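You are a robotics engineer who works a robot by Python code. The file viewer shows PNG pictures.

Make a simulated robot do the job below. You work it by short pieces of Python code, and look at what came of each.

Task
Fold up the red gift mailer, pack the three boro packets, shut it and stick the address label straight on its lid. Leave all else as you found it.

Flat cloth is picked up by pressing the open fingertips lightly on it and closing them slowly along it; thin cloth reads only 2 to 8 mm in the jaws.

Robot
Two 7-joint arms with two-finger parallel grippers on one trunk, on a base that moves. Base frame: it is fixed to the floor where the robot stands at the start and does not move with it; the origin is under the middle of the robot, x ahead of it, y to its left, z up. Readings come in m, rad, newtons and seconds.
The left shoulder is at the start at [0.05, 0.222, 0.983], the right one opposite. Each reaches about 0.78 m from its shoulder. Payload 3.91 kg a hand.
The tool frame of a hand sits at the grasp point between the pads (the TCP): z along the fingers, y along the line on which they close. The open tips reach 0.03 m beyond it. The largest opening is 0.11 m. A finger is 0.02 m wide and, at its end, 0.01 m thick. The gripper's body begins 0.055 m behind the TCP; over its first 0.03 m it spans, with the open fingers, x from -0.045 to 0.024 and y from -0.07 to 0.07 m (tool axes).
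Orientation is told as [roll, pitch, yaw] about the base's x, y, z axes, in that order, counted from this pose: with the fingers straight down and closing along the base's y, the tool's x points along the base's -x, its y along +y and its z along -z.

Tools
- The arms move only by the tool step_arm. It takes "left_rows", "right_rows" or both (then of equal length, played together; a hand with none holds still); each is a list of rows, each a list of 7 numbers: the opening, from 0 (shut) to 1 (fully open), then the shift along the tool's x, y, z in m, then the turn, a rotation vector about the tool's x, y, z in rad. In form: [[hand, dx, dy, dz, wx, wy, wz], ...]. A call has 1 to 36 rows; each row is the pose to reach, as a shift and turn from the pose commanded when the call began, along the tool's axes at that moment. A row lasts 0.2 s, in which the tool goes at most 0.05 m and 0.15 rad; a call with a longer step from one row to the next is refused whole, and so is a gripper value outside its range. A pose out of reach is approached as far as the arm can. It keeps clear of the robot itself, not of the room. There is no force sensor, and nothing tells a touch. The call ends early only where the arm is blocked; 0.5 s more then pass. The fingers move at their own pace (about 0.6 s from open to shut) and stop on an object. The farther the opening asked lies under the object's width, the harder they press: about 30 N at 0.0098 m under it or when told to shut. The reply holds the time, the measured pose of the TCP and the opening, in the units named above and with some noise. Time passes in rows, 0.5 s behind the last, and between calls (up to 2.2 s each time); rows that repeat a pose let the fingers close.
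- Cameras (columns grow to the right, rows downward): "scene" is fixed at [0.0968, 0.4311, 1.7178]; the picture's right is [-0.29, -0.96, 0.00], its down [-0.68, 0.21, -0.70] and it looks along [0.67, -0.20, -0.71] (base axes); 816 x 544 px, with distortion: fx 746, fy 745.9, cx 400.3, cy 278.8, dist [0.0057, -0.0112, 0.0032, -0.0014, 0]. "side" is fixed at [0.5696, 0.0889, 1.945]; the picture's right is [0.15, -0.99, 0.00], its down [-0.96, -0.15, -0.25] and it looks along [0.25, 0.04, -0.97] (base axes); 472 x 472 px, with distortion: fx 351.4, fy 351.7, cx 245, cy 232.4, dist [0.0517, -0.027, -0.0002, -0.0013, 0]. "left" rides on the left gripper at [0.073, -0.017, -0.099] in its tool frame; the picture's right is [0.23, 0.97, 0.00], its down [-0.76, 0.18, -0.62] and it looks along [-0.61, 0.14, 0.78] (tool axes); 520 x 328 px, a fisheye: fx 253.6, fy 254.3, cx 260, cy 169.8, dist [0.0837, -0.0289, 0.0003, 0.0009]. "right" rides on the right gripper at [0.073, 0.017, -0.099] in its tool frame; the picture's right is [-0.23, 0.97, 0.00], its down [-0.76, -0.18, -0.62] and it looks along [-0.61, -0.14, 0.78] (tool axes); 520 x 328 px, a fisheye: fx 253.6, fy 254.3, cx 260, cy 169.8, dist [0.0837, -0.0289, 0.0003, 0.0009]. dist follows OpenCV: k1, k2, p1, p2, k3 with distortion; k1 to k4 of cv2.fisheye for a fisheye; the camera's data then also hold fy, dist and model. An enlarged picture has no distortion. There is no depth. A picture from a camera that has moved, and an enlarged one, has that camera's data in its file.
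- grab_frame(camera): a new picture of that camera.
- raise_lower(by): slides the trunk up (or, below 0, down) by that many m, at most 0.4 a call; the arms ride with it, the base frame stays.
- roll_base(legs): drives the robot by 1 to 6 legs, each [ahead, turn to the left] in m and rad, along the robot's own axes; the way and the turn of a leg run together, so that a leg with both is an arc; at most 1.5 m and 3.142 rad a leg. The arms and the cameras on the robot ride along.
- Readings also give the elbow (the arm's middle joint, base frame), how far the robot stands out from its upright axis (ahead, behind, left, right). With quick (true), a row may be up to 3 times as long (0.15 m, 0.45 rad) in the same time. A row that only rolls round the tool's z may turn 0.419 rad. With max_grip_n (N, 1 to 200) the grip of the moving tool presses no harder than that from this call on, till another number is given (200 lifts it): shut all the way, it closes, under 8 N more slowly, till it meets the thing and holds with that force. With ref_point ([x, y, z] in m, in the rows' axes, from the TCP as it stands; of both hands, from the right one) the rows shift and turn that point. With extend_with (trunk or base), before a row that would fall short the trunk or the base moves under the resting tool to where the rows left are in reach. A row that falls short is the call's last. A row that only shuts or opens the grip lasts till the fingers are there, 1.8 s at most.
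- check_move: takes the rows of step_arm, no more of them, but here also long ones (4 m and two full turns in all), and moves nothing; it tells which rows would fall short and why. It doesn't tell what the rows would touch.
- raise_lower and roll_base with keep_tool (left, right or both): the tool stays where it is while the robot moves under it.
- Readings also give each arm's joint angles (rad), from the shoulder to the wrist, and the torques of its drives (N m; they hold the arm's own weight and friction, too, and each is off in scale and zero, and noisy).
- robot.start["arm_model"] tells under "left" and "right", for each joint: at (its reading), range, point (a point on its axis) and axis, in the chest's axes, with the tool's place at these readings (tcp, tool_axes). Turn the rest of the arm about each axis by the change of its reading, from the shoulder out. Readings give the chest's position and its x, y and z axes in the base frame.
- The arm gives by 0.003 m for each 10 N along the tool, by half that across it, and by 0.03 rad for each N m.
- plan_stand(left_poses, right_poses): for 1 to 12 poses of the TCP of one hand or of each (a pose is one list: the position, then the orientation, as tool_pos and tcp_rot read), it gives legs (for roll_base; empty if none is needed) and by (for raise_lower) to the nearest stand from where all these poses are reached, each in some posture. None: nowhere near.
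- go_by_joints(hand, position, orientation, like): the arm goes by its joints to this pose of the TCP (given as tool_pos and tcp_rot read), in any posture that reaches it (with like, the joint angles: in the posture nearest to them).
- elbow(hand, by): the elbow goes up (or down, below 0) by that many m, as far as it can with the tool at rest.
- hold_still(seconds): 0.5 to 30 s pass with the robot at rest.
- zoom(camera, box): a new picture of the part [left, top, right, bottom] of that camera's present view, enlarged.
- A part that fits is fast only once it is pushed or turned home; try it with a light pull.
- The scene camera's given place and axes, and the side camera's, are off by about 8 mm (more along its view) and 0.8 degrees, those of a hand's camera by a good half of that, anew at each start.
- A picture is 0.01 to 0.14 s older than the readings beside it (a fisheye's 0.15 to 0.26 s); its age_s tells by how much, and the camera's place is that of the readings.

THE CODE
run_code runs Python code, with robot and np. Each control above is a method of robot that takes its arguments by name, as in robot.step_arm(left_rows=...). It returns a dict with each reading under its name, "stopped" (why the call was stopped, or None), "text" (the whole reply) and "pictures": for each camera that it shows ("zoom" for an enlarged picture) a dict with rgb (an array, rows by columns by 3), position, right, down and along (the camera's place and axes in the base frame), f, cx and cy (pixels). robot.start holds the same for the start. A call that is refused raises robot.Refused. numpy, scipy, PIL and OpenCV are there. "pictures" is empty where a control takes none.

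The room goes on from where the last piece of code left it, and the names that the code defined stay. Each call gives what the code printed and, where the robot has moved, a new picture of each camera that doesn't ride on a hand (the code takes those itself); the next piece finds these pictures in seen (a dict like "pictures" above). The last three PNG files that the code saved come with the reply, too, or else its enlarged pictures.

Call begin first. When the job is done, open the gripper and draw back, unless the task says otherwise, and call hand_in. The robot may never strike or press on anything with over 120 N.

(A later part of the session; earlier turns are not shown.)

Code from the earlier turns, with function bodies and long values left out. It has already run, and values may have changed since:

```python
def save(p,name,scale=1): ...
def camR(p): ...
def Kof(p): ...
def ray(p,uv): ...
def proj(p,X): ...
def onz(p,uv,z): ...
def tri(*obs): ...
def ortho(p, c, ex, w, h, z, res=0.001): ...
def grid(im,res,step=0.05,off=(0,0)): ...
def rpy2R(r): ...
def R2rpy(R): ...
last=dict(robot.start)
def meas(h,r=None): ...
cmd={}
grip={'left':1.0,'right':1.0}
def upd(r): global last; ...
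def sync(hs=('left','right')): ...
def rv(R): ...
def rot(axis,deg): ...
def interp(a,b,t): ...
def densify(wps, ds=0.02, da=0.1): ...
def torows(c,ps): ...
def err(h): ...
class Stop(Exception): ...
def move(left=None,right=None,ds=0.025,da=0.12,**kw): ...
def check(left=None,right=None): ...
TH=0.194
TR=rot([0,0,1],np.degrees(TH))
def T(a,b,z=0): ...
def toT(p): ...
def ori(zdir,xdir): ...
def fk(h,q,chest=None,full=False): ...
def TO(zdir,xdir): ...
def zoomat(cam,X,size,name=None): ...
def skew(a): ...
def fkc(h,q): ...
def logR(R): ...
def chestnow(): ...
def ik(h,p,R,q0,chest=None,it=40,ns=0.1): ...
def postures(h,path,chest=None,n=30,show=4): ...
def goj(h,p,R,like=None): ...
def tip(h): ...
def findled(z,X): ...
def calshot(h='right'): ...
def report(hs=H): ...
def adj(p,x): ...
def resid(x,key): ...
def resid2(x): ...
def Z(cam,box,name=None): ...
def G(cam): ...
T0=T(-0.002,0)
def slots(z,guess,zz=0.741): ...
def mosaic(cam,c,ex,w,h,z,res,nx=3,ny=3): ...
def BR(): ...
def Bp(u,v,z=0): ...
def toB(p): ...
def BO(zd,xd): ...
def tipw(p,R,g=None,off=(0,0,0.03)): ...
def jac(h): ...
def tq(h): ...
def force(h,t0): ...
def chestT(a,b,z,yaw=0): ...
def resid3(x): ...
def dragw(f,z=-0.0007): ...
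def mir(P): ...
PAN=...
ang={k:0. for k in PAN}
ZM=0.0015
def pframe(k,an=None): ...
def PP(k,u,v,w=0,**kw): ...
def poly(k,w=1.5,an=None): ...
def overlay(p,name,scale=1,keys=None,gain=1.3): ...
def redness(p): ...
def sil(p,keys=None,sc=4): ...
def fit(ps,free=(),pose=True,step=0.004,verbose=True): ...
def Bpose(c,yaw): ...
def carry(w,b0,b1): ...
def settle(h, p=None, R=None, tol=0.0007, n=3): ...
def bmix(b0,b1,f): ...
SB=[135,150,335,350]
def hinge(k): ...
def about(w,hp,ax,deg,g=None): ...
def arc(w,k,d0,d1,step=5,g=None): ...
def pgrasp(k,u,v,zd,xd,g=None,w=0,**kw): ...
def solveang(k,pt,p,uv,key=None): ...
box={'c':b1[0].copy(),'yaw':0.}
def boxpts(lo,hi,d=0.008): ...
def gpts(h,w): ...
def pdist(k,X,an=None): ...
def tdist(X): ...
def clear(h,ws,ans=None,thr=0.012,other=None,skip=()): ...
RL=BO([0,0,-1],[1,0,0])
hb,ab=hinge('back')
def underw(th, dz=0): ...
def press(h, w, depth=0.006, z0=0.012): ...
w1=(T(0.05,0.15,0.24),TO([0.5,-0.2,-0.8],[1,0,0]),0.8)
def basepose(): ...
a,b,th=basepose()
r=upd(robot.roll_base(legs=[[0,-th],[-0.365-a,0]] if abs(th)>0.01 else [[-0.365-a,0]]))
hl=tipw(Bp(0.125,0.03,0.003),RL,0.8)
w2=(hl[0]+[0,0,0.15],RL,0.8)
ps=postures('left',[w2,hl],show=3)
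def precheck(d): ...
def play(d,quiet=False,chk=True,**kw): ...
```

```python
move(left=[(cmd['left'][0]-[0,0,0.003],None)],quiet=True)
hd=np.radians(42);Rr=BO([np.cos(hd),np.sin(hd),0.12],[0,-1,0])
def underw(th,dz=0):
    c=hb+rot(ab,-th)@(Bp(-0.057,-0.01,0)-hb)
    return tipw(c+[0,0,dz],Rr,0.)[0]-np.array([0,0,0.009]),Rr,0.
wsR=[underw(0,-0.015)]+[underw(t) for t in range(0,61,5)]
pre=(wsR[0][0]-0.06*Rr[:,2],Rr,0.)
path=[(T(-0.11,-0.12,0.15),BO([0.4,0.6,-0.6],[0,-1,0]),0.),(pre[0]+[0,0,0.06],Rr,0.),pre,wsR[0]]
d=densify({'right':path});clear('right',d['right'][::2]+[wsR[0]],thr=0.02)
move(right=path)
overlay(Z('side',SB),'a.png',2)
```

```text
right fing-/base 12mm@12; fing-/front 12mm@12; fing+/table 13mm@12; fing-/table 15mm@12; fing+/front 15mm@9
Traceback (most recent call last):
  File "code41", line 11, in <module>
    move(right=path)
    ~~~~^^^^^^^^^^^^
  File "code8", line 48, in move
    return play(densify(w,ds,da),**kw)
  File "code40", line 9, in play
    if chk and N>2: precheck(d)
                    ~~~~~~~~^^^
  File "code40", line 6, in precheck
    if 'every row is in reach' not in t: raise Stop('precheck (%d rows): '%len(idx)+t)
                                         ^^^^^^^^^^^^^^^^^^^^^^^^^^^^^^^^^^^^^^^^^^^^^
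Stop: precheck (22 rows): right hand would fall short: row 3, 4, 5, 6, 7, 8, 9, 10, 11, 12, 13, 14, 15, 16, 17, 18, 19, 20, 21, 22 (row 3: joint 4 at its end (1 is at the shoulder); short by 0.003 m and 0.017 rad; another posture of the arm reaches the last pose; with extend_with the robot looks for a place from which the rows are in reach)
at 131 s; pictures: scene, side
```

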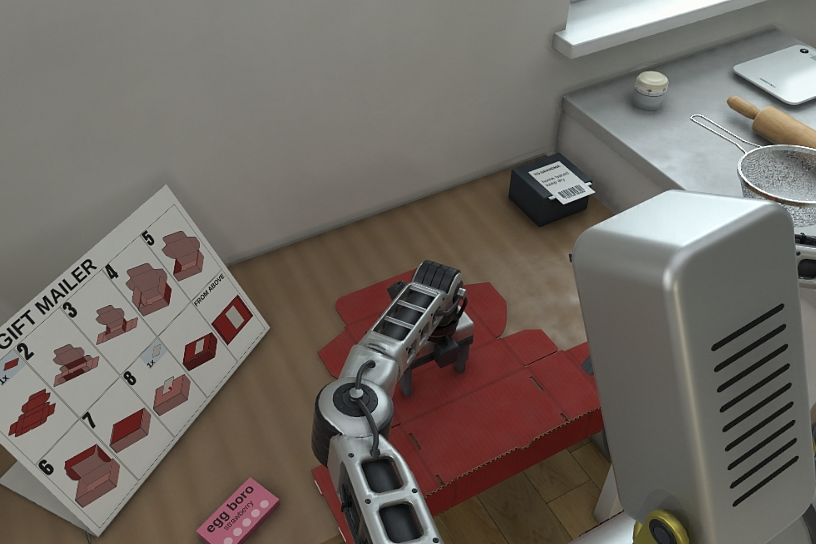

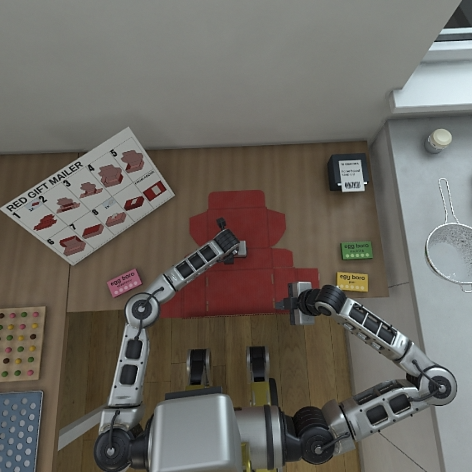

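```python
def wdist(h,ws):
    cp,cR=chestnow();s=cp+cR@np.array([0.05,0.2222 if h=='left' else -0.2222,0])
    d=[np.linalg.norm(w[0]-0.19*w[1][:,2]-s) for w in ws];return 'wrist dist %.3f..%.3f'%(min(d),max(d))
def vet(h,path,thr=0.02,ans=None,other=True,skip=()):
    d=densify({h:path},0.025,0.15)[h];oh='left' if h=='right' else 'right'
    print(wdist(h,d),len(d),end=' | ');clear(h,d,thr=thr,other=(*cmd[oh],grip[oh]) if other else None,skip=skip)
    try: precheck({h:d});print('  reach ok');return True
    except Stop as e: print('  ',str(e)[:400]);return False
path=[(T(-0.03,-0.15,0.18),TO([0.3,0.95,0],[1,-0.3,0]),0.),(T(-0.085,-0.16,0.13),TO([0.5,0.75,0.43],[0.83,-0.55,0]),0.),(T(-0.10,-0.12,0.03),TO([0.7,0.66,0.25],[0.7,-0.7,0]),0.),pre,wsR[0]]
ok=vet('right',path)
```

```text
wrist dist 0.251..0.369 27 | right fing-/base 12mm@26; fing-/front 12mm@26; body/efR 13mm@13; fing+/table 13mm@26; fing-/table 15mm@26
   precheck (27 rows): right hand would fall short: row 16, 17, 18, 19, 20, 21, 22, 23, 24, 25, 26, 27 (row 16: the arm would meet the robot's body; short by 0.008 m and 0.052 rad; another posture of the arm reaches the last pose; with extend_with the robot looks for a place from which the rows are in reach)
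at 131 s; pictures: scene, side
```

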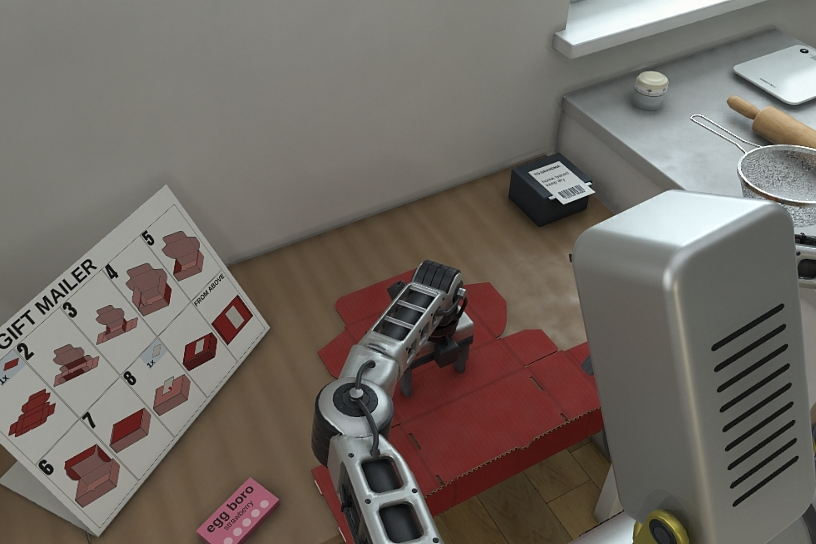

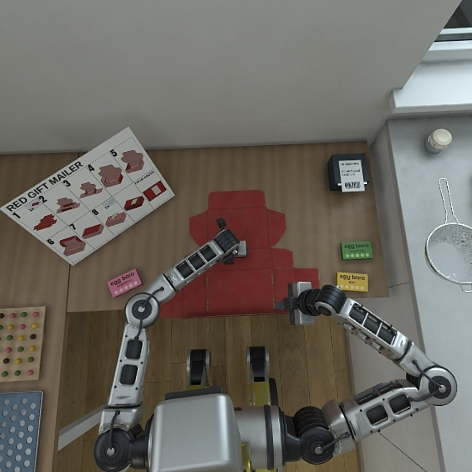

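```python
zd=[np.cos(np.radians(50)),np.sin(np.radians(50)),0]
gF=pgrasp('front',-122,-72,zd,[0,-1,0],0.3)
pre=(gF[0]+[0,0,0.06],gF[1],0.3)
ok=vet('right',[pre,gF],thr=0.012)
ws=arc(gF,(hb,ab),0,-62,5,g=0.025)
clear('right',ws,other=(*cmd['left'],grip['left']),thr=0.06,skip=list(PAN))
try: precheck(densify({'right':[pre,gF]+ws}));print('ok')
except Stop as e: print(e)
# raised base against the left hand and forearm
el=np.array(last['left_elbow']);wr=cmd['left'][0]-0.19*cmd['left'][1][:,2]
LP=np.vstack(list(gpts('left',(*cmd['left'],0.8)).values())[2:]);FA=np.linspace(wr,el,20)
for th in (50,56,62):
    D=rot(ab,th);f=lambda X:hb+(X-hb)@D.T
    print(th,[(k,round(pdist(k,f(LP)).min(),3),round(pdist(k,f(FA)).min()-0.045,3)) for k in ('base','front','efL','outL','inL')])
```

```text
wrist dist 0.289..0.304 6 | right clear
  reach ok
right fing-/OTHER 39mm@12; fing+/OTHER 48mm@12; fing-/table 58mm@0
ok
50 [('base', np.float64(0.054), np.float64(0.093)), ('front', np.float64(0.057), np.float64(0.029)), ('efL', np.float64(0.074), np.float64(0.031)), ('outL', np.float64(0.069), np.float64(0.09)), ('inL', np.float64(0.12), np.float64(0.095))]
56 [('base', np.float64(0.048), np.float64(0.079)), ('front', np.float64(0.04), np.float64(0.02)), ('efL', np.float64(0.061), np.float64(0.023)), ('outL', np.float64(0.064), np.float64(0.077)), ('inL', np.float64(0.118), np.float64(0.084))]
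62 [('base', np.float64(0.041), np.float64(0.067)), ('front', np.float64(0.022), np.float64(0.013)), ('efL', np.float64(0.05), np.float64(0.019)), ('outL', np.float64(0.058), np.float64(0.065)), ('inL', np.float64(0.115), np.float64(0.075))]
at 131 s; pictures: scene, side
```

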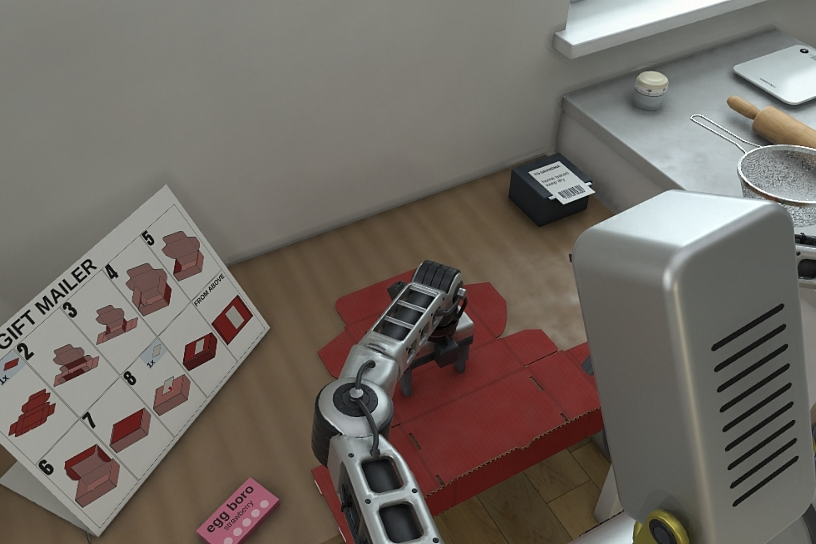

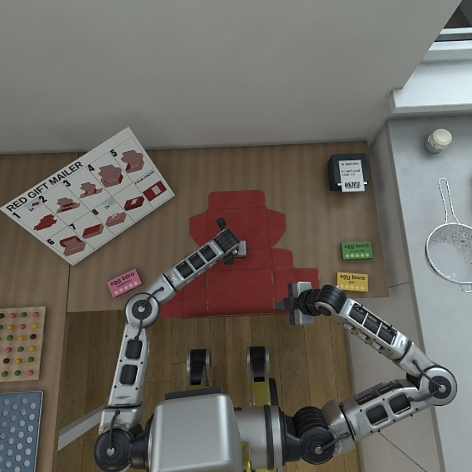

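```python
move(right=[pre,gF],ds=0.015,quiet=True);print(settle('right',gF[0]))
move(right=[(None,None,0.)]*4,max_grip_n=30)
gF=(cmd['right'][0].copy(),cmd['right'][1])
move(right=arc(gF,(hb,ab),0,-62,4)+[None]*2,da=0.08);report(['left'])
zoomat('scene',Bp(0.05,0,0.06),0.6,'a.png')
move(right=arc(gF,(hb,ab),-62,-33,4),da=0.08)
```

```text
[-0.3608 -0.3367  0.3262]
right T [-0.0432 -0.1304  0.0671] err [-0.9 -0.3  0.8] deg [-0.  -0.4  0.1] w 0.0028 q [ 1.44  1.33 -1.83  2.2   2.11 -0.69 -1.15] elb [-0.23 -0.48  0.28]
right T [ 0.0937 -0.1301  0.1704] err [-2.9  0.5  2.4] deg [-0.1 -0.4  0.1] w 0.0028 q [ 1.45  0.66 -1.59  1.04  2.75 -1.77 -0.61] elb [-0.07 -0.36  0.27]
left T [ 0.1618 -0.0049  0.032 ] err [-0.9  0.3  5.7] deg [-0.1  0.1  0.1] w 0.088 q [ 1.51 -0.06 -1.76  0.88 -1.5   1.39  0.93] elb [-0.02  0.21  0.27]
right T [ 0.0166 -0.1297  0.1416] err [-1.3  0.6  1.8] deg [ 0.  -0.5 -0.2] w 0.0028 q [ 1.37  1.05 -1.47  1.74  2.44 -1.3  -0.79] elb [-0.15 -0.44  0.26]
at 140 s; pictures: scene, side, a.png
```

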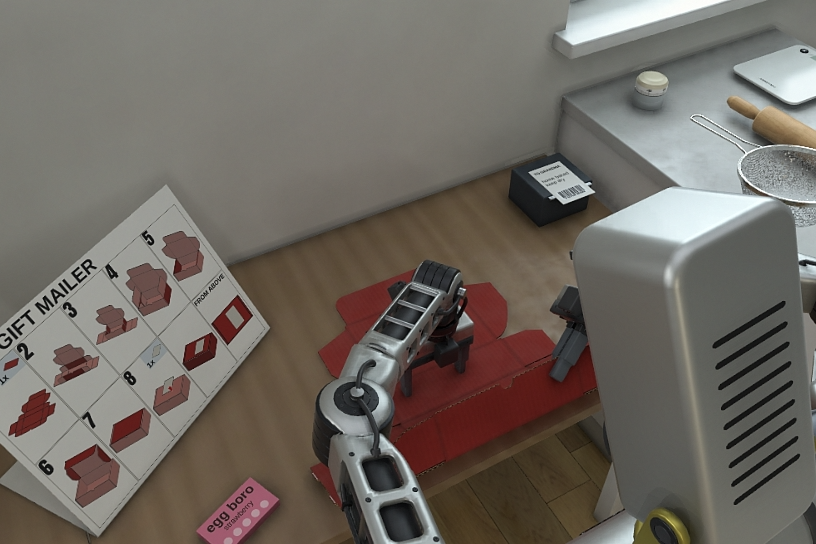

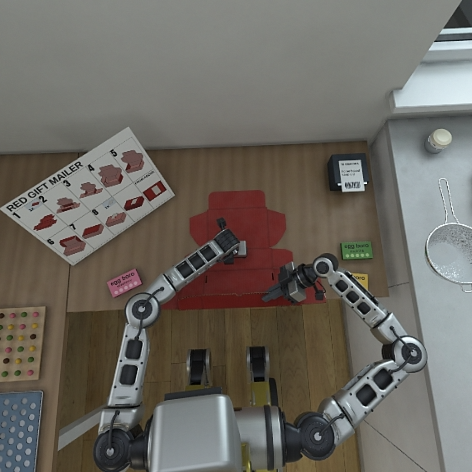

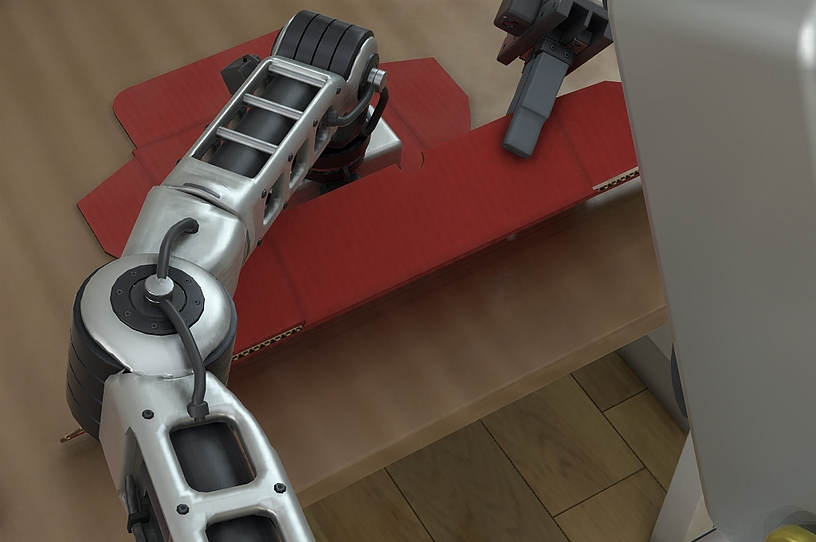

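```python
move(left=[(cmd['left'][0]+[0,0,0.02],None)],ds=0.008,quiet=True)
RL2=BO([0,0,-1],[0,1,0])
move(left=[(cmd['left'][0]+[0,0,0.14],None),(Bp(0.04,0.26,0.22),RL2,0.6)])
move(right=arc(gF,(hb,ab),-33,0,4),da=0.06)
ang['back']=28
z1=zoomat('scene',Bp(0.12,0,0.06),0.7);z2=Z('side',SB);fit([z2],['back']);overlay(z1,'b.png');overlay(z2,'c.png',2)
```

```text
left T [0.0766 0.2255 0.2192] err [-0.   1.  -0.8] deg [-0.1 -0.2  0.2] w 0.0657 q [ 1.96  0.79 -1.71  1.74 -1.28  1.66  2.52] elb [-0.11  0.44  0.38]
right T [-0.044  -0.1319  0.0679] err [-1.7 -1.8  1.6] deg [ 0.1  0.1 -0.1] w 0.0028 q [ 1.19  1.34 -1.56  2.2   2.06 -0.74 -1.11] elb [-0.24 -0.48  0.26]
box [ 0.0362 -0.0349] -0.5 {'back': 27.5} cost 0.0158
at 150 s; pictures: scene, side, b.png, c.png
```

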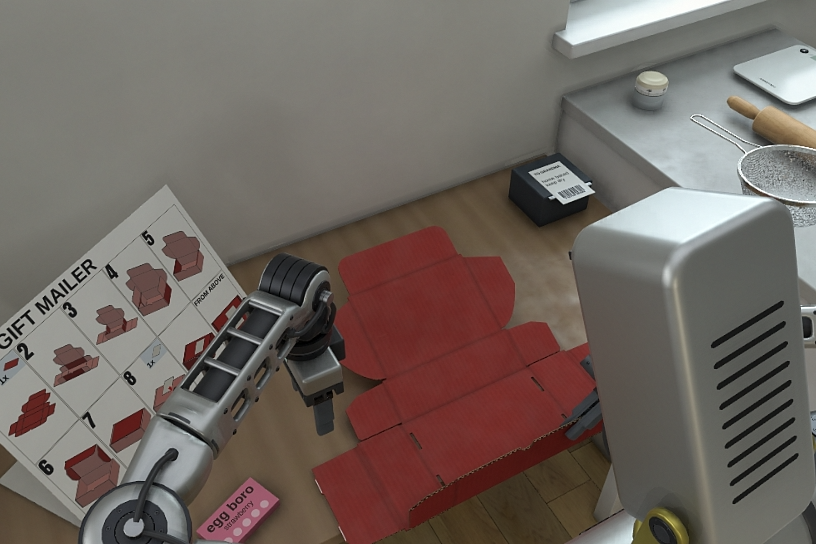

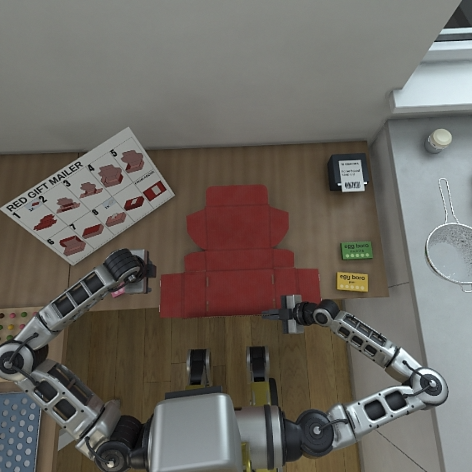

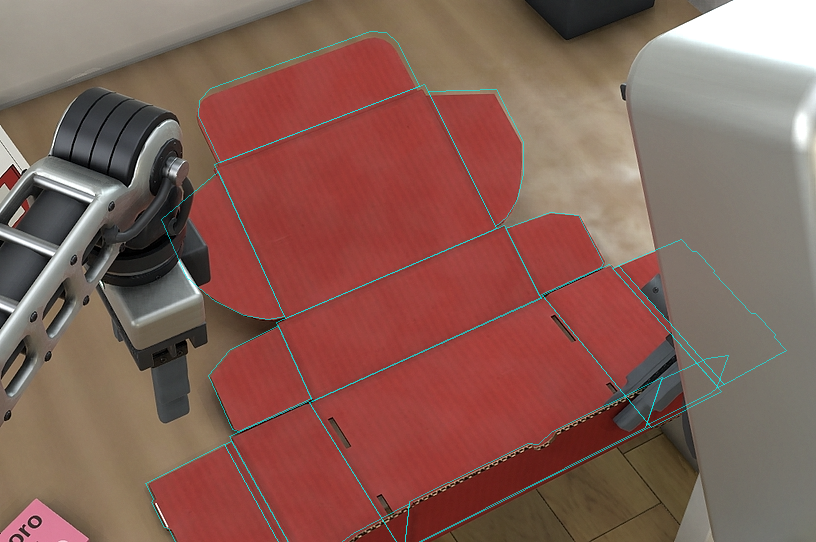

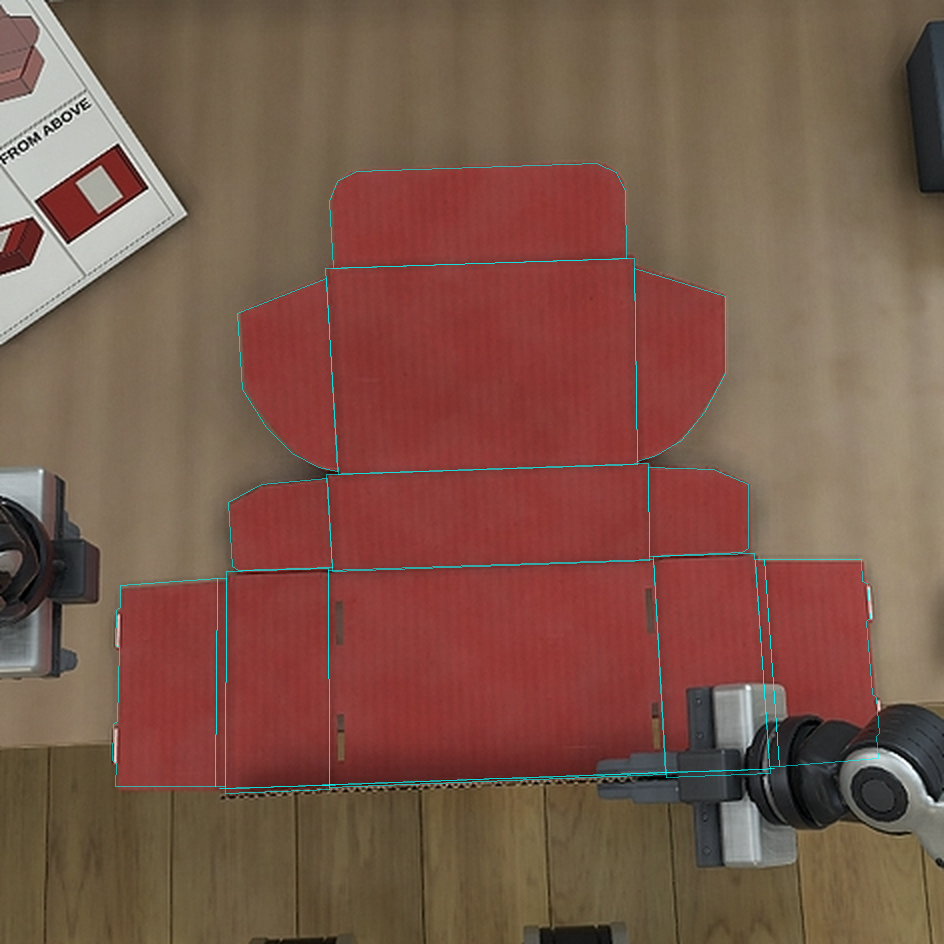

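```python
ang['lid']=-2.5;ang['back']=28
b0=(box['c'].copy(),box['yaw']);b1=(np.array([0.06,-0.02]),-28.)
gc=(cmd['right'][0].copy()+[0,0,0.0005],cmd['right'][1],0.)
move(right=[carry(gc,b0,bmix(b0,b1,f)) for f in np.linspace(0.1,1,10)],ds=0.008,da=0.03)
box={'c':b1[0].copy(),'yaw':b1[1]}
def look(free=(),pose=True,c=(0.08,0,0.06),size=0.65,sb=None):
    global z1,z2
    z1=zoomat('scene',Bp(*c),size);z2=Z('side',sb or SB)
    if pose or free: fit([z2],list(free),pose)
    overlay(z1,'b.png');overlay(z2,'c.png',2)
look()
RL=BO([np.sin(np.radians(12)),0,-np.cos(np.radians(12))],[-1,0,0])
hl=tipw(Bp(0.025,0.035,0.005),RL,0.8)
print(vet('left',[(hl[0]+[0,0,0.13],RL,0.8),hl]))
postures('left',[(hl[0]+[0,0,0.13],RL,0.8),hl])
```

```text
right T [-0.0536 -0.0686  0.0662] err [ 0.  -0.4 -0.6] deg [ 0.4 -0.2 -0. ] w 0.0028 q [ 1.02  1.22 -1.52  2.51  0.75 -0.61  0.41] elb [-0.21 -0.47  0.24]
box [ 0.0596 -0.0216] -27.91 {} cost 0.0145
wrist dist 0.410..0.445 16 | left fing+/base 0mm@15; fing-/base 0mm@15; fing+/table 3mm@15; fing-/table 3mm@15
   precheck (16 rows): left hand would fall short: row 7, 8, 9, 10, 11, 12, 13, 14, 15, 16 (row 7: joint 3, 7 at its end (1 is at the shoulder); short by 0.01 m and 0.052 rad; another posture of the arm reaches the last pose; with extend_with the robot looks for a place from which the rows are in reach)
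False
left margin 0.50 q0 [ 2.12  0.12 -2.07  1.57  2.   -1.06  0.78] q1 [ 1.74  0.14 -2.03  1.56  1.58 -1.01  0.94] elbowT [-0.06  0.27  0.44] minz 0.34 
left margin 0.41 q0 [ 1.59  0.22 -1.41  1.57  1.43 -1.6   0.86] q1 [ 1.41  0.22 -1.61  1.56  1.25 -1.36  0.88] elbowT [-0.02  0.29  0.3 ] minz 0.25 
left margin 0.34 q0 [ 1.52  0.2  -1.33  1.57 -1.78  1.67 -2.3 ] q1 [ 1.42  0.22 -1.63  1.56 -1.88  1.34 -2.26] elbowT [-0.02  0.29  0.28] minz 0.25 
left margin 0.18 q0 [ 2.35 -0.06 -2.39  1.57 -0.7   0.81 -2.59] q1 [ 1.86  0.06 -2.19  1.56 -1.41  0.87 -2.22] elbowT [-0.1   0.22  0.49] minz 0.37
at 154 s; pictures: scene, side, b.png, c.png
```

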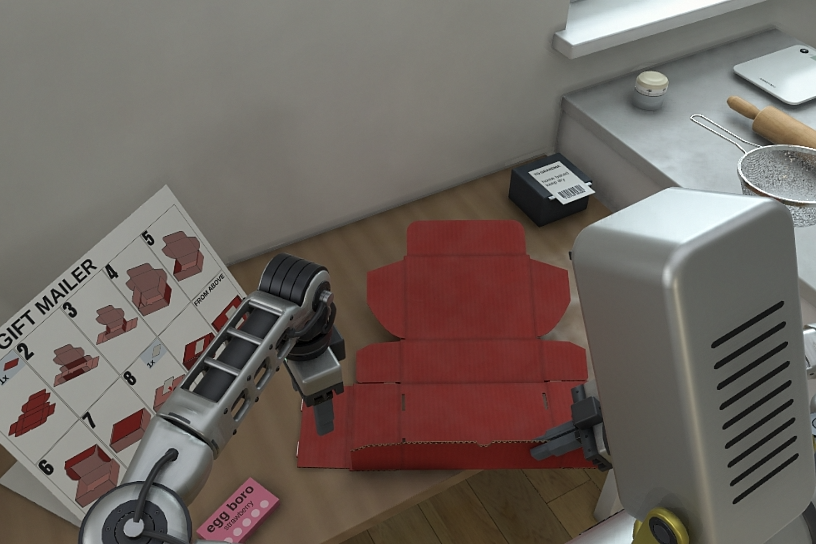

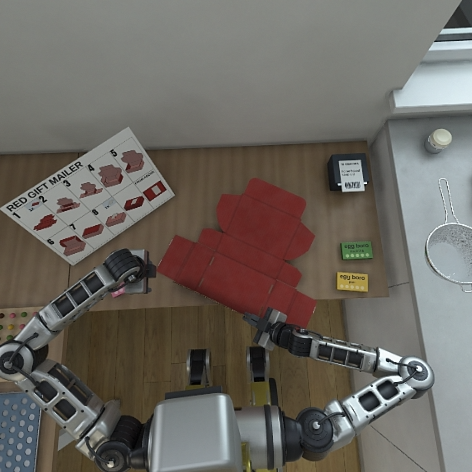

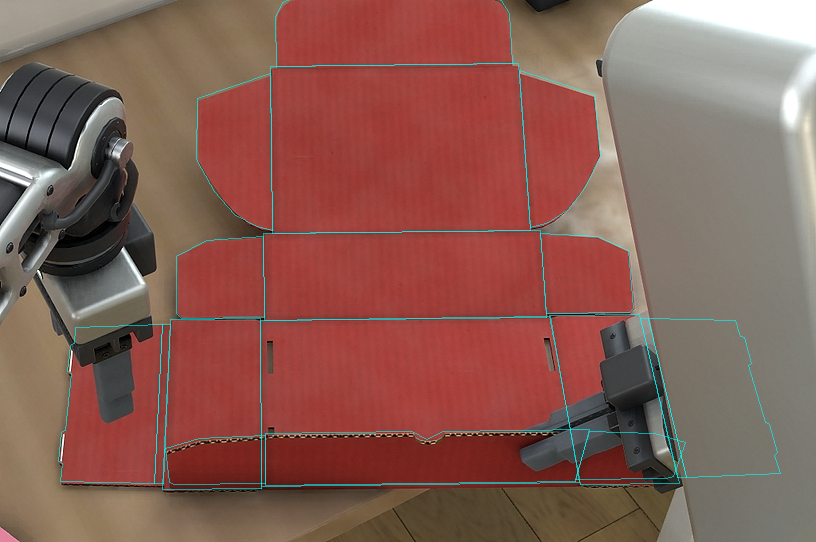

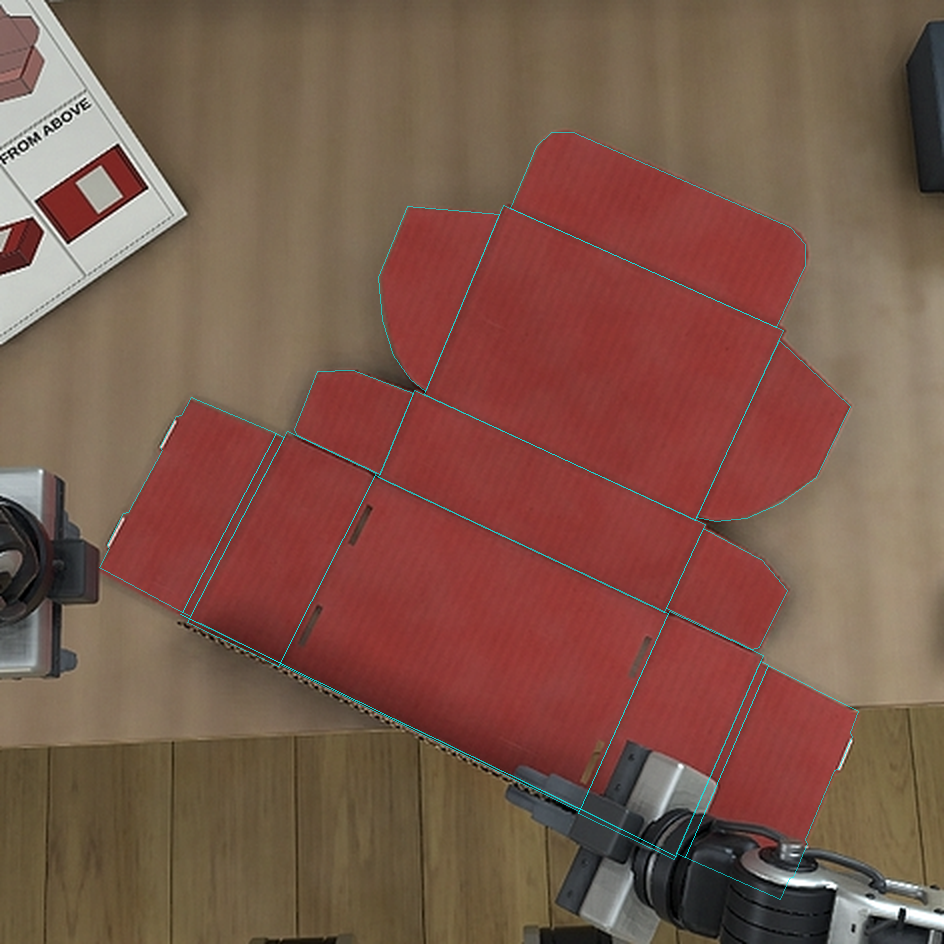

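```python
move(left=[(T(0.03,0.2,0.28),None)],quiet=True)
goj('left',T(0.03,0.15,0.26),RL,[1.9,0.4,-1.7,1.8,1.7,-1.35,0.8])
move(left=[(hl[0]+[0,0,0.13],RL,0.8)],quiet=True)
press('left',hl,0.006)
move(right=[(None,None,g_) for g_ in (0.06,0.1,0.2,0.3,0.3)],quiet=True)
```

```text
left T [0.0302 0.1501 0.2603] err [0.2 0.1 0.3] deg [-0.   0.1 -0.1] w 0.0657 q [ 2.04  0.74 -1.6   1.98  1.86 -1.55  0.76] elb [-0.11  0.43  0.4 ]
left press F [-2.1  3.1 14.2] tip [0.026  0.0359 0.0037]
left T [0.0939 0.0009 0.033 ] err [0.5 0.4 3.2] deg [ 0.   0.  -0.1] w 0.0875 q [ 1.61  0.19 -1.87  1.55  1.44 -1.15  0.92] elb [-0.02  0.29  0.3 ]
at 167 s; pictures: scene, side
```

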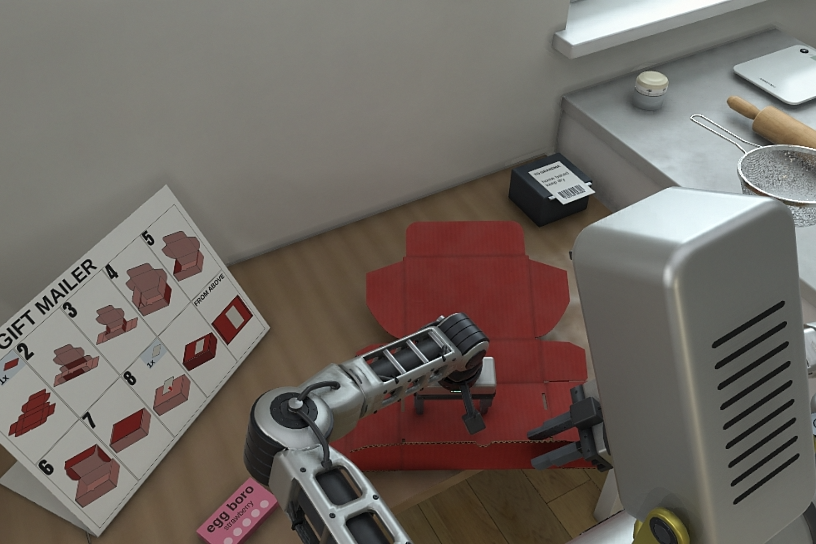

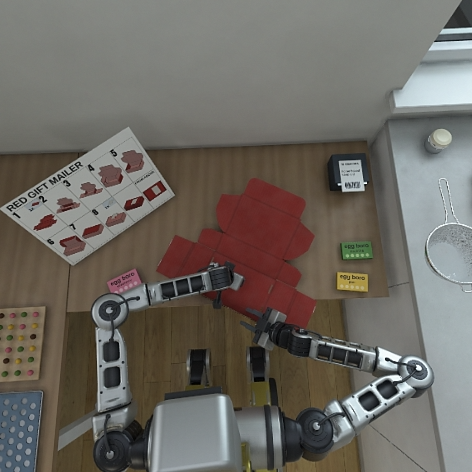

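```python
hb,ab=hinge('back')
Rp=BO([0,np.cos(np.radians(10)),-np.sin(np.radians(10))],[0,0,1])
def pushw(th,r,v=-0.10,gap=0.0,R=None):
    R=Rp if R is None else R;t=np.radians(th);d=np.array([np.cos(t),0,np.sin(t)]);n=np.array([-np.sin(t),0,np.cos(t)])
    nW=BR()@n;sup=0.01*abs(nW@R[:,0])+0.0095*abs(nW@R[:,1])
    c=np.array([0.0765,v,ZM])+d*r-n*(0.0014+sup+gap)
    return tipw(Bp(*c),R,0.)
st=pushw(26,0.2,gap=0.014)
out=(st[0]-0.10*Rp[:,2],Rp,0.)
sweep=[(26,0.2),(32,0.175),(40,0.15),(50,0.125),(60,0.112),(70,0.105),(80,0.10),(90,0.10),(97,0.10),(104,0.10)]
ws=[pushw(*s_) for s_ in sweep]
up=(cmd['right'][0]+TR@[0.03,-0.04,0.07],cmd['right'][1],0.3)
via=(T(0.09,-0.27,0.17),BO([0,0.8,-0.6],[0,0.6,0.8]),0.)
print(toT(out[0]),toT(out[0]-0.19*Rp[:,2]))
postures('right',[(out[0]+[0,0,0.08],Rp),out,st]+ws)
clear('right',[out,st],thr=0.03)
clear('right',ws,[{'back':s_[0],'lid':0} for s_ in sweep],other=(*cmd['left'],0.8),thr=0.02)
clear('left',[(*cmd['left'],0.8)]*len(ws),[{'back':s_[0],'lid':3} for s_ in sweep],thr=0.03)
vet('right',[up]);
```

```text
[ 0.1903 -0.3488  0.0862] [ 0.1027 -0.5142  0.1192]
right margin 0.52 q0 [ 0.98  1.06 -0.91  0.98 -0.47  1.25 -1.56] q1 [ 0.36  1.3  -0.76  1.99 -0.33  0.46 -1.74] elbowT [-0.18 -0.45  0.22] minz 0.17 
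right margin 0.52 q0 [ 0.73  0.8  -0.13  0.98 -1.1   1.47 -1.34] q1 [-0.03  0.89 -0.09  1.99 -1.11  0.77 -1.14] elbowT [-0.16 -0.41  0.15] minz 0.10 
right margin 0.52 q0 [ 0.8   0.94 -0.47  0.98  2.35 -1.34  1.71] q1 [-0.04  0.79 -0.02  1.99  1.93 -0.87  2.05] elbowT [-0.17 -0.43  0.18] minz 0.09 
right margin 0.50 q0 [ 1.62  1.09 -2.07  0.98  0.23  1.21 -1.89] q1 [ 0.94  1.37 -1.42  1.99  0.09  0.44 -2.09] elbowT [-0.16 -0.45  0.29] minz 0.22 CUR
right fing-/flR 3mm@1; body/flR 10mm@1; fing+/flR 14mm@1; fing-/lid 14mm@1; fing+/lid 18mm@1; fing+/tuck 24mm@1; fing-/tuck 25mm@1
right fing-/flR -1mm@6; fing+/flR -1mm@2; fing-/lid -1mm@1; fing+/lid 3mm@0; body/flR 7mm@7; fing+/tuck 11mm@0; body/ebR 12mm@6; fing-/back 15mm@6; fing-/tuck 16mm@0; fing+/back 19mm@7; fing-/ebR 20mm@6
left fing+/table -2mm@0; fing-/table -2mm@0; fing+/base -1mm@0; fing-/base -1mm@0; body/lid -1mm@9; wrist/lid -1mm@9; wrist/tuck -1mm@9; body/flL 11mm@9; body/back 21mm@9; fing+/outL 28mm@0; cam/front 29mm@0
wrist dist 0.220..0.230 4 | right fing+/front -1mm@1; fing+/efR 10mm@0
  reach ok
at 167 s; pictures: scene, side
```

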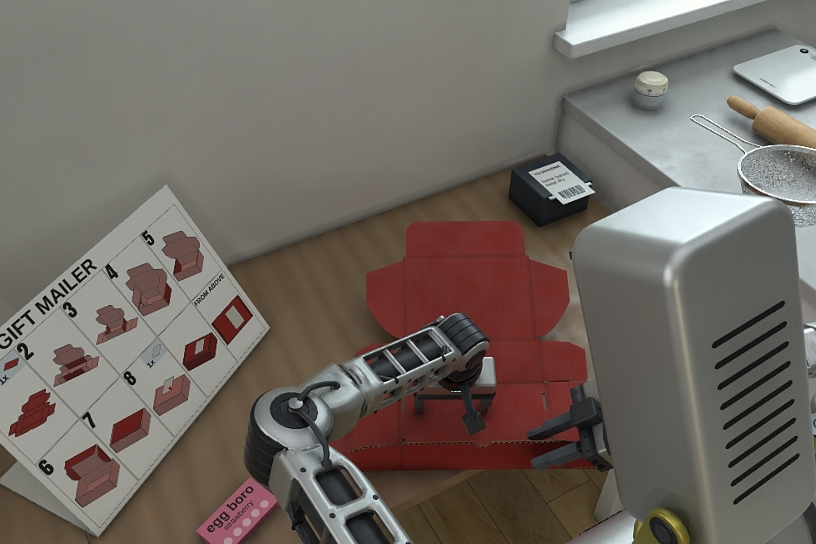

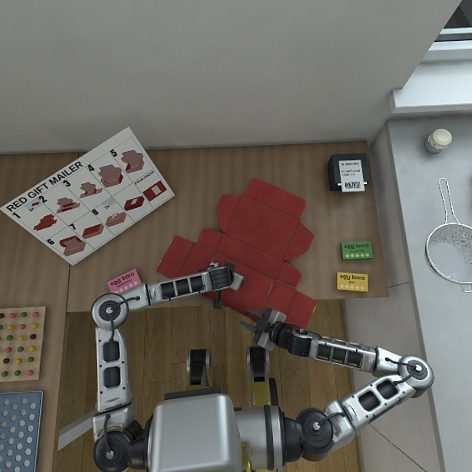

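```python
def wristw(Wt,R,g=None): return (T(*Wt)+0.19*R[:,2],R,g)
def hdg(h,e): h,e=np.radians([h,e]);return [np.cos(h)*np.cos(e),np.sin(h)*np.cos(e),np.sin(e)]
W0=toT(cmd['right'][0]-0.19*cmd['right'][1][:,2]);print(W0)
e1=wristw(W0+[0.004,0,0],BO(hdg(90,-24),[0,0,-1]),0.3)
e2=wristw([-0.04,-0.33,0.23],BO(hdg(90,-18),[0,0,-1]),0.)
e3=wristw([0.02,-0.38,0.24],BO(hdg(90,-15),[1,0,0]),0.)
e3b=wristw([0.02,-0.38,0.24],BO(hdg(90,-15),[-1,0,0]),0.)
ent=pushw(26,0.242,v=-0.12,gap=0.016)
top=(ent[0]+[0,0,0.11],Rp,0.)
print(toT(ent[0]-0.19*Rp[:,2]))
vet('right',[e1,e2],thr=0.015)
vet('right',[e1,e2,e3,top],thr=0.015);vet('right',[e1,e2,e3b,top],thr=0.015)
d=densify({'right':[top,ent,pushw(26,0.2,v=-0.105,gap=0.016)]},0.01)['right'];clear('right',d[-20:],thr=0.02)
for th in (96,98,100,102): clear('left',[(*cmd['left'],0.8)],[{'back':th,'lid':4}],thr=0.02,skip=('table','base'))
```

```text
[-0.1232 -0.1961  0.1889]
[ 0.1736 -0.4629  0.1185]
wrist dist 0.221..0.315 10 | right cam/efR 4mm@2; fing-/OTHER 9mm@4; fing+/OTHER 11mm@4; fing+/front 14mm@1
  reach ok
wrist dist 0.221..0.563 32 | right cam/efR 4mm@2; fing-/OTHER 9mm@4; fing+/OTHER 11mm@4; fing+/front 14mm@1
  reach ok
wrist dist 0.221..0.563 32 | right cam/efR 4mm@2; fing-/OTHER 9mm@4; fing+/OTHER 11mm@4; fing+/front 14mm@1
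  reach ok
right fing-/flR 5mm@19; fing+/tuck 15mm@11; fing-/tuck 15mm@12; body/flR 15mm@19; fing+/flR 16mm@19; fing-/lid 16mm@19
left body/lid 12mm@0; wrist/tuck 17mm@0; wrist/lid 19mm@0
left body/lid 9mm@0; wrist/tuck 9mm@0; wrist/lid 12mm@0
left wrist/tuck 1mm@0; body/lid 4mm@0; wrist/lid 4mm@0; body/flL 19mm@0
left wrist/tuck -1mm@0; body/lid -1mm@0; wrist/lid 0mm@0; body/flL 14mm@0
at 167 s; pictures: scene, side
```

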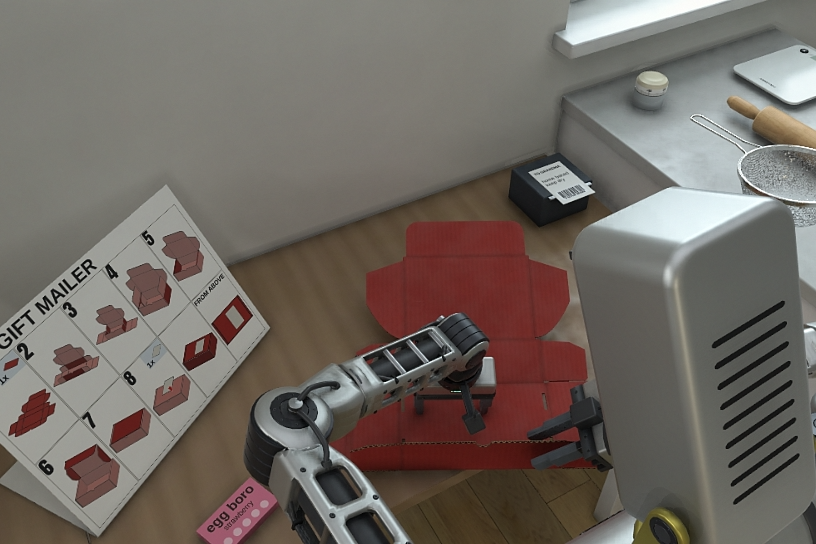

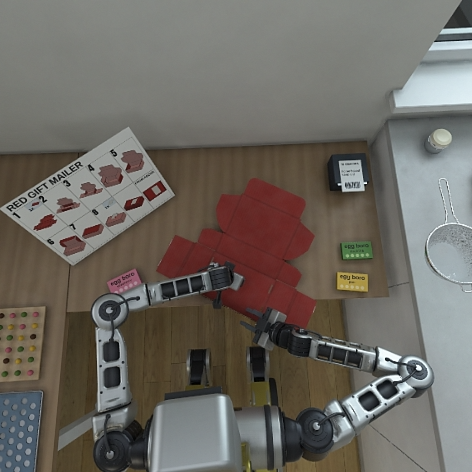

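```python
e1=wristw(W0+[0.008,0,0.012],BO(hdg(90,-27),[0,0,-1]),0.3)
vet('right',[e1,e2],thr=0.015)
move(right=[e1],ds=0.01,da=0.05,quiet=True)
move(right=[e2,e3b,top])
look(pose=True)
```

```text
wrist dist 0.221..0.315 10 | right fing-/OTHER 8mm@2; fing+/OTHER 12mm@4; fing+/front 12mm@1; cam/efR 14mm@2
  reach ok
right T [ 0.2589 -0.2971  0.1973] err [-2.2  0.5  1.8] deg [-0.3 -0.   0.4] w 0.0 q [ 1.2   0.8  -0.92  0.74  2.49 -1.26  1.68] elb [-0.11 -0.4   0.23]
box [ 0.0592 -0.0203] -27.63 {} cost 0.0160
at 177 s; pictures: scene, side, b.png, c.png
```

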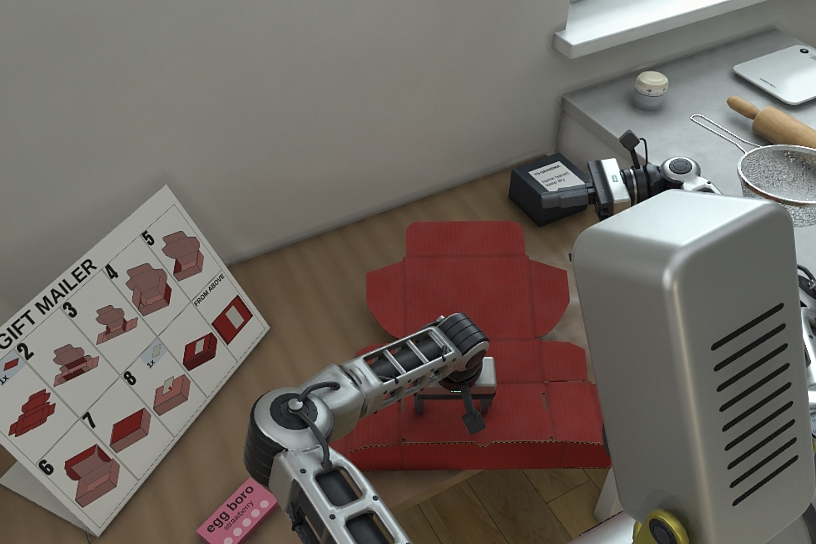

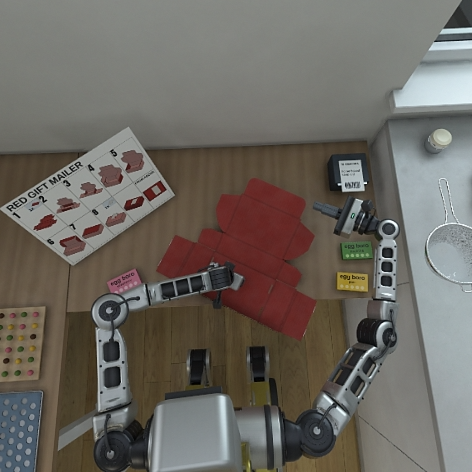

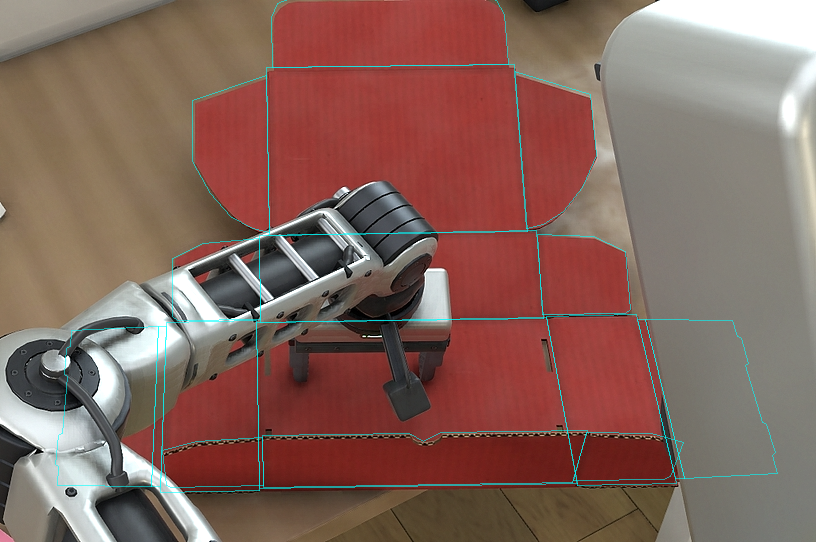

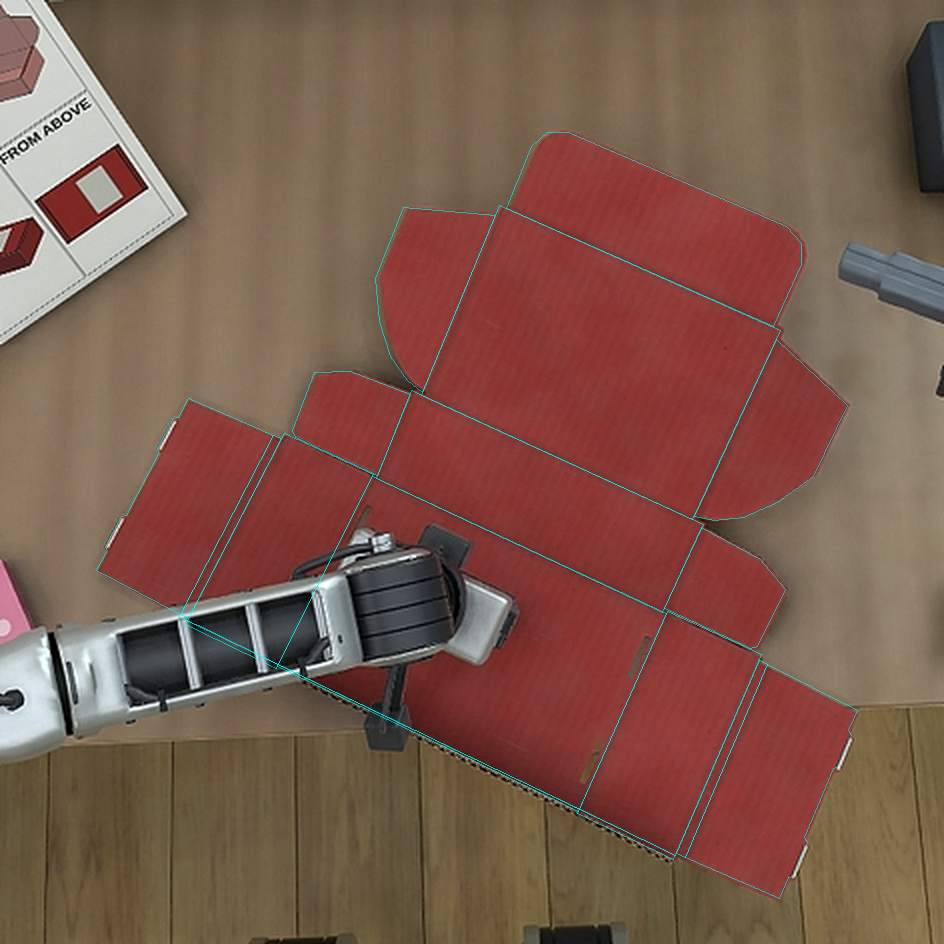

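```python
move(right=[ent]);
sweep=[(26,0.2),(32,0.175),(40,0.15),(50,0.125),(60,0.112)]
move(right=[pushw(26,0.205,v=-0.105,gap=0.016)]+[pushw(*s_) for s_ in sweep],ds=0.012)
ang['back']=58;ang['lid']=2
look(['back','lid'],c=(0.08,0,0.12),size=0.7)
```

```text
right T [ 0.2591 -0.2974  0.0846] err [-2.1  0.1 -0.9] deg [-0.3 -0.2  0.1] w 0.0 q [ 1.11  0.57 -0.78  0.28  2.4  -1.43  1.35] elb [-0.08 -0.34  0.2 ]
right T [ 0.1269 -0.2009  0.0985] err [-0.7  1.4  2.1] deg [-0.3 -0.1  0. ] w 0.0 q [ 0.45  1.06 -0.63  1.64  2.5  -0.73  1.65] elb [-0.23 -0.45  0.16]
box [ 0.0595 -0.0207] -27.85 {'back': 62.8, 'lid': 3.2} cost 0.0151
at 182 s; pictures: scene, side, b.png, c.png
```

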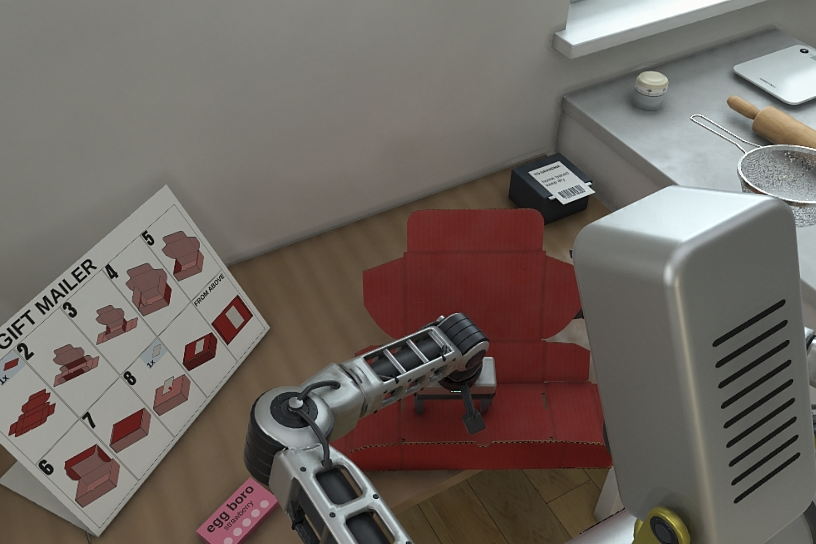

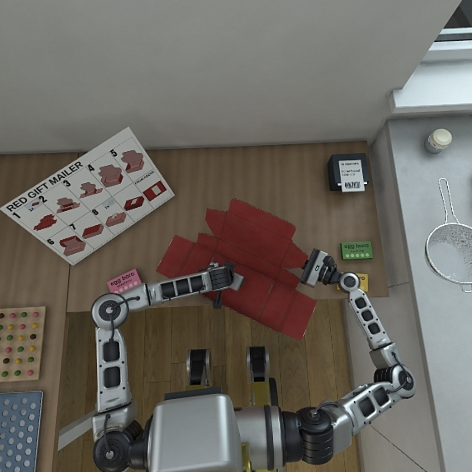

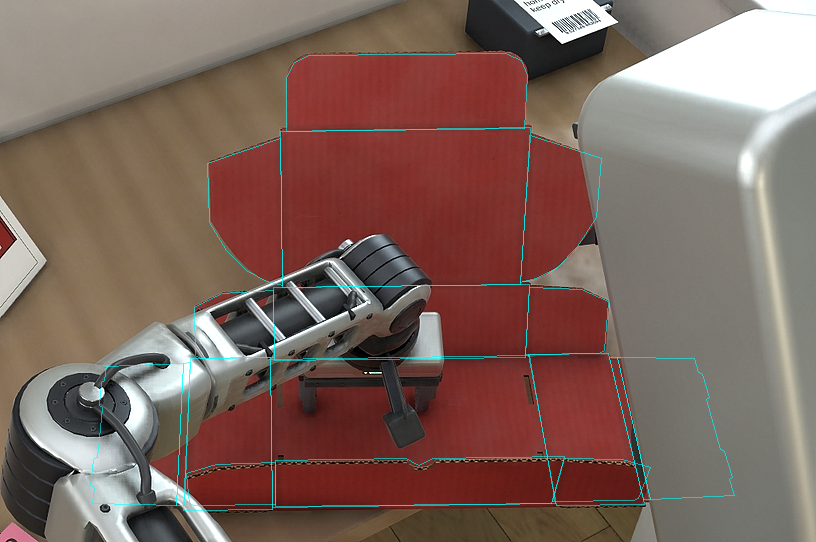

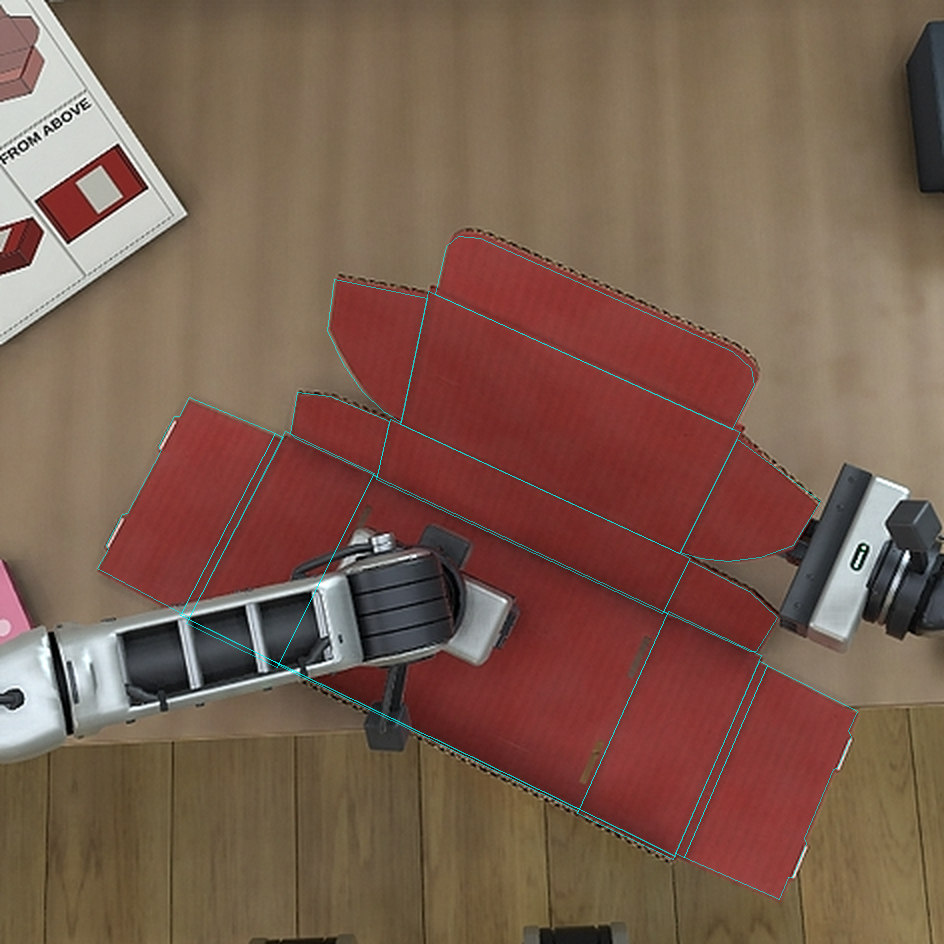

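```python
sweep=[(70,0.105),(80,0.10),(88,0.10),(93,0.10)]
move(right=[pushw(*s_) for s_ in sweep],ds=0.01);tA=tq('right')
ang['back']=95;look(['back','lid'],pose=False,c=(0.08,0,0.12),size=0.7);overlay(z2,'a.png',2)
move(right=[pushw(*s_) for s_ in [(80,0.10),(70,0.105),(60,0.112),(48,0.125)]],ds=0.01)
ang['back']=58;look(['back','lid'],c=(0.08,0,0.12),size=0.7)
```

```text
right T [ 0.0717 -0.1742  0.109 ] err [-0.3 -0.4  1.8] deg [-0.3 -0.2 -0. ] w 0.0 q [ 0.2   1.16 -0.48  1.93  2.48 -0.57  1.69] elb [-0.27 -0.46  0.18]
box [ 0.0595 -0.0207] -27.85 {'back': 92.9, 'lid': 6.6} cost 0.0142
right T [ 0.1478 -0.2163  0.0904] err [-2.6 -1.   0.9] deg [-0.2 -0.2  0.1] w 0.0 q [ 0.47  0.97 -0.56  1.5   2.41 -0.85  1.68] elb [-0.22 -0.43  0.14]
box [ 0.0636 -0.0186] -28.38 {'back': 54.3, 'lid': 1.6} cost 0.0193
at 187 s; pictures: scene, side, a.png, b.png, c.png
```

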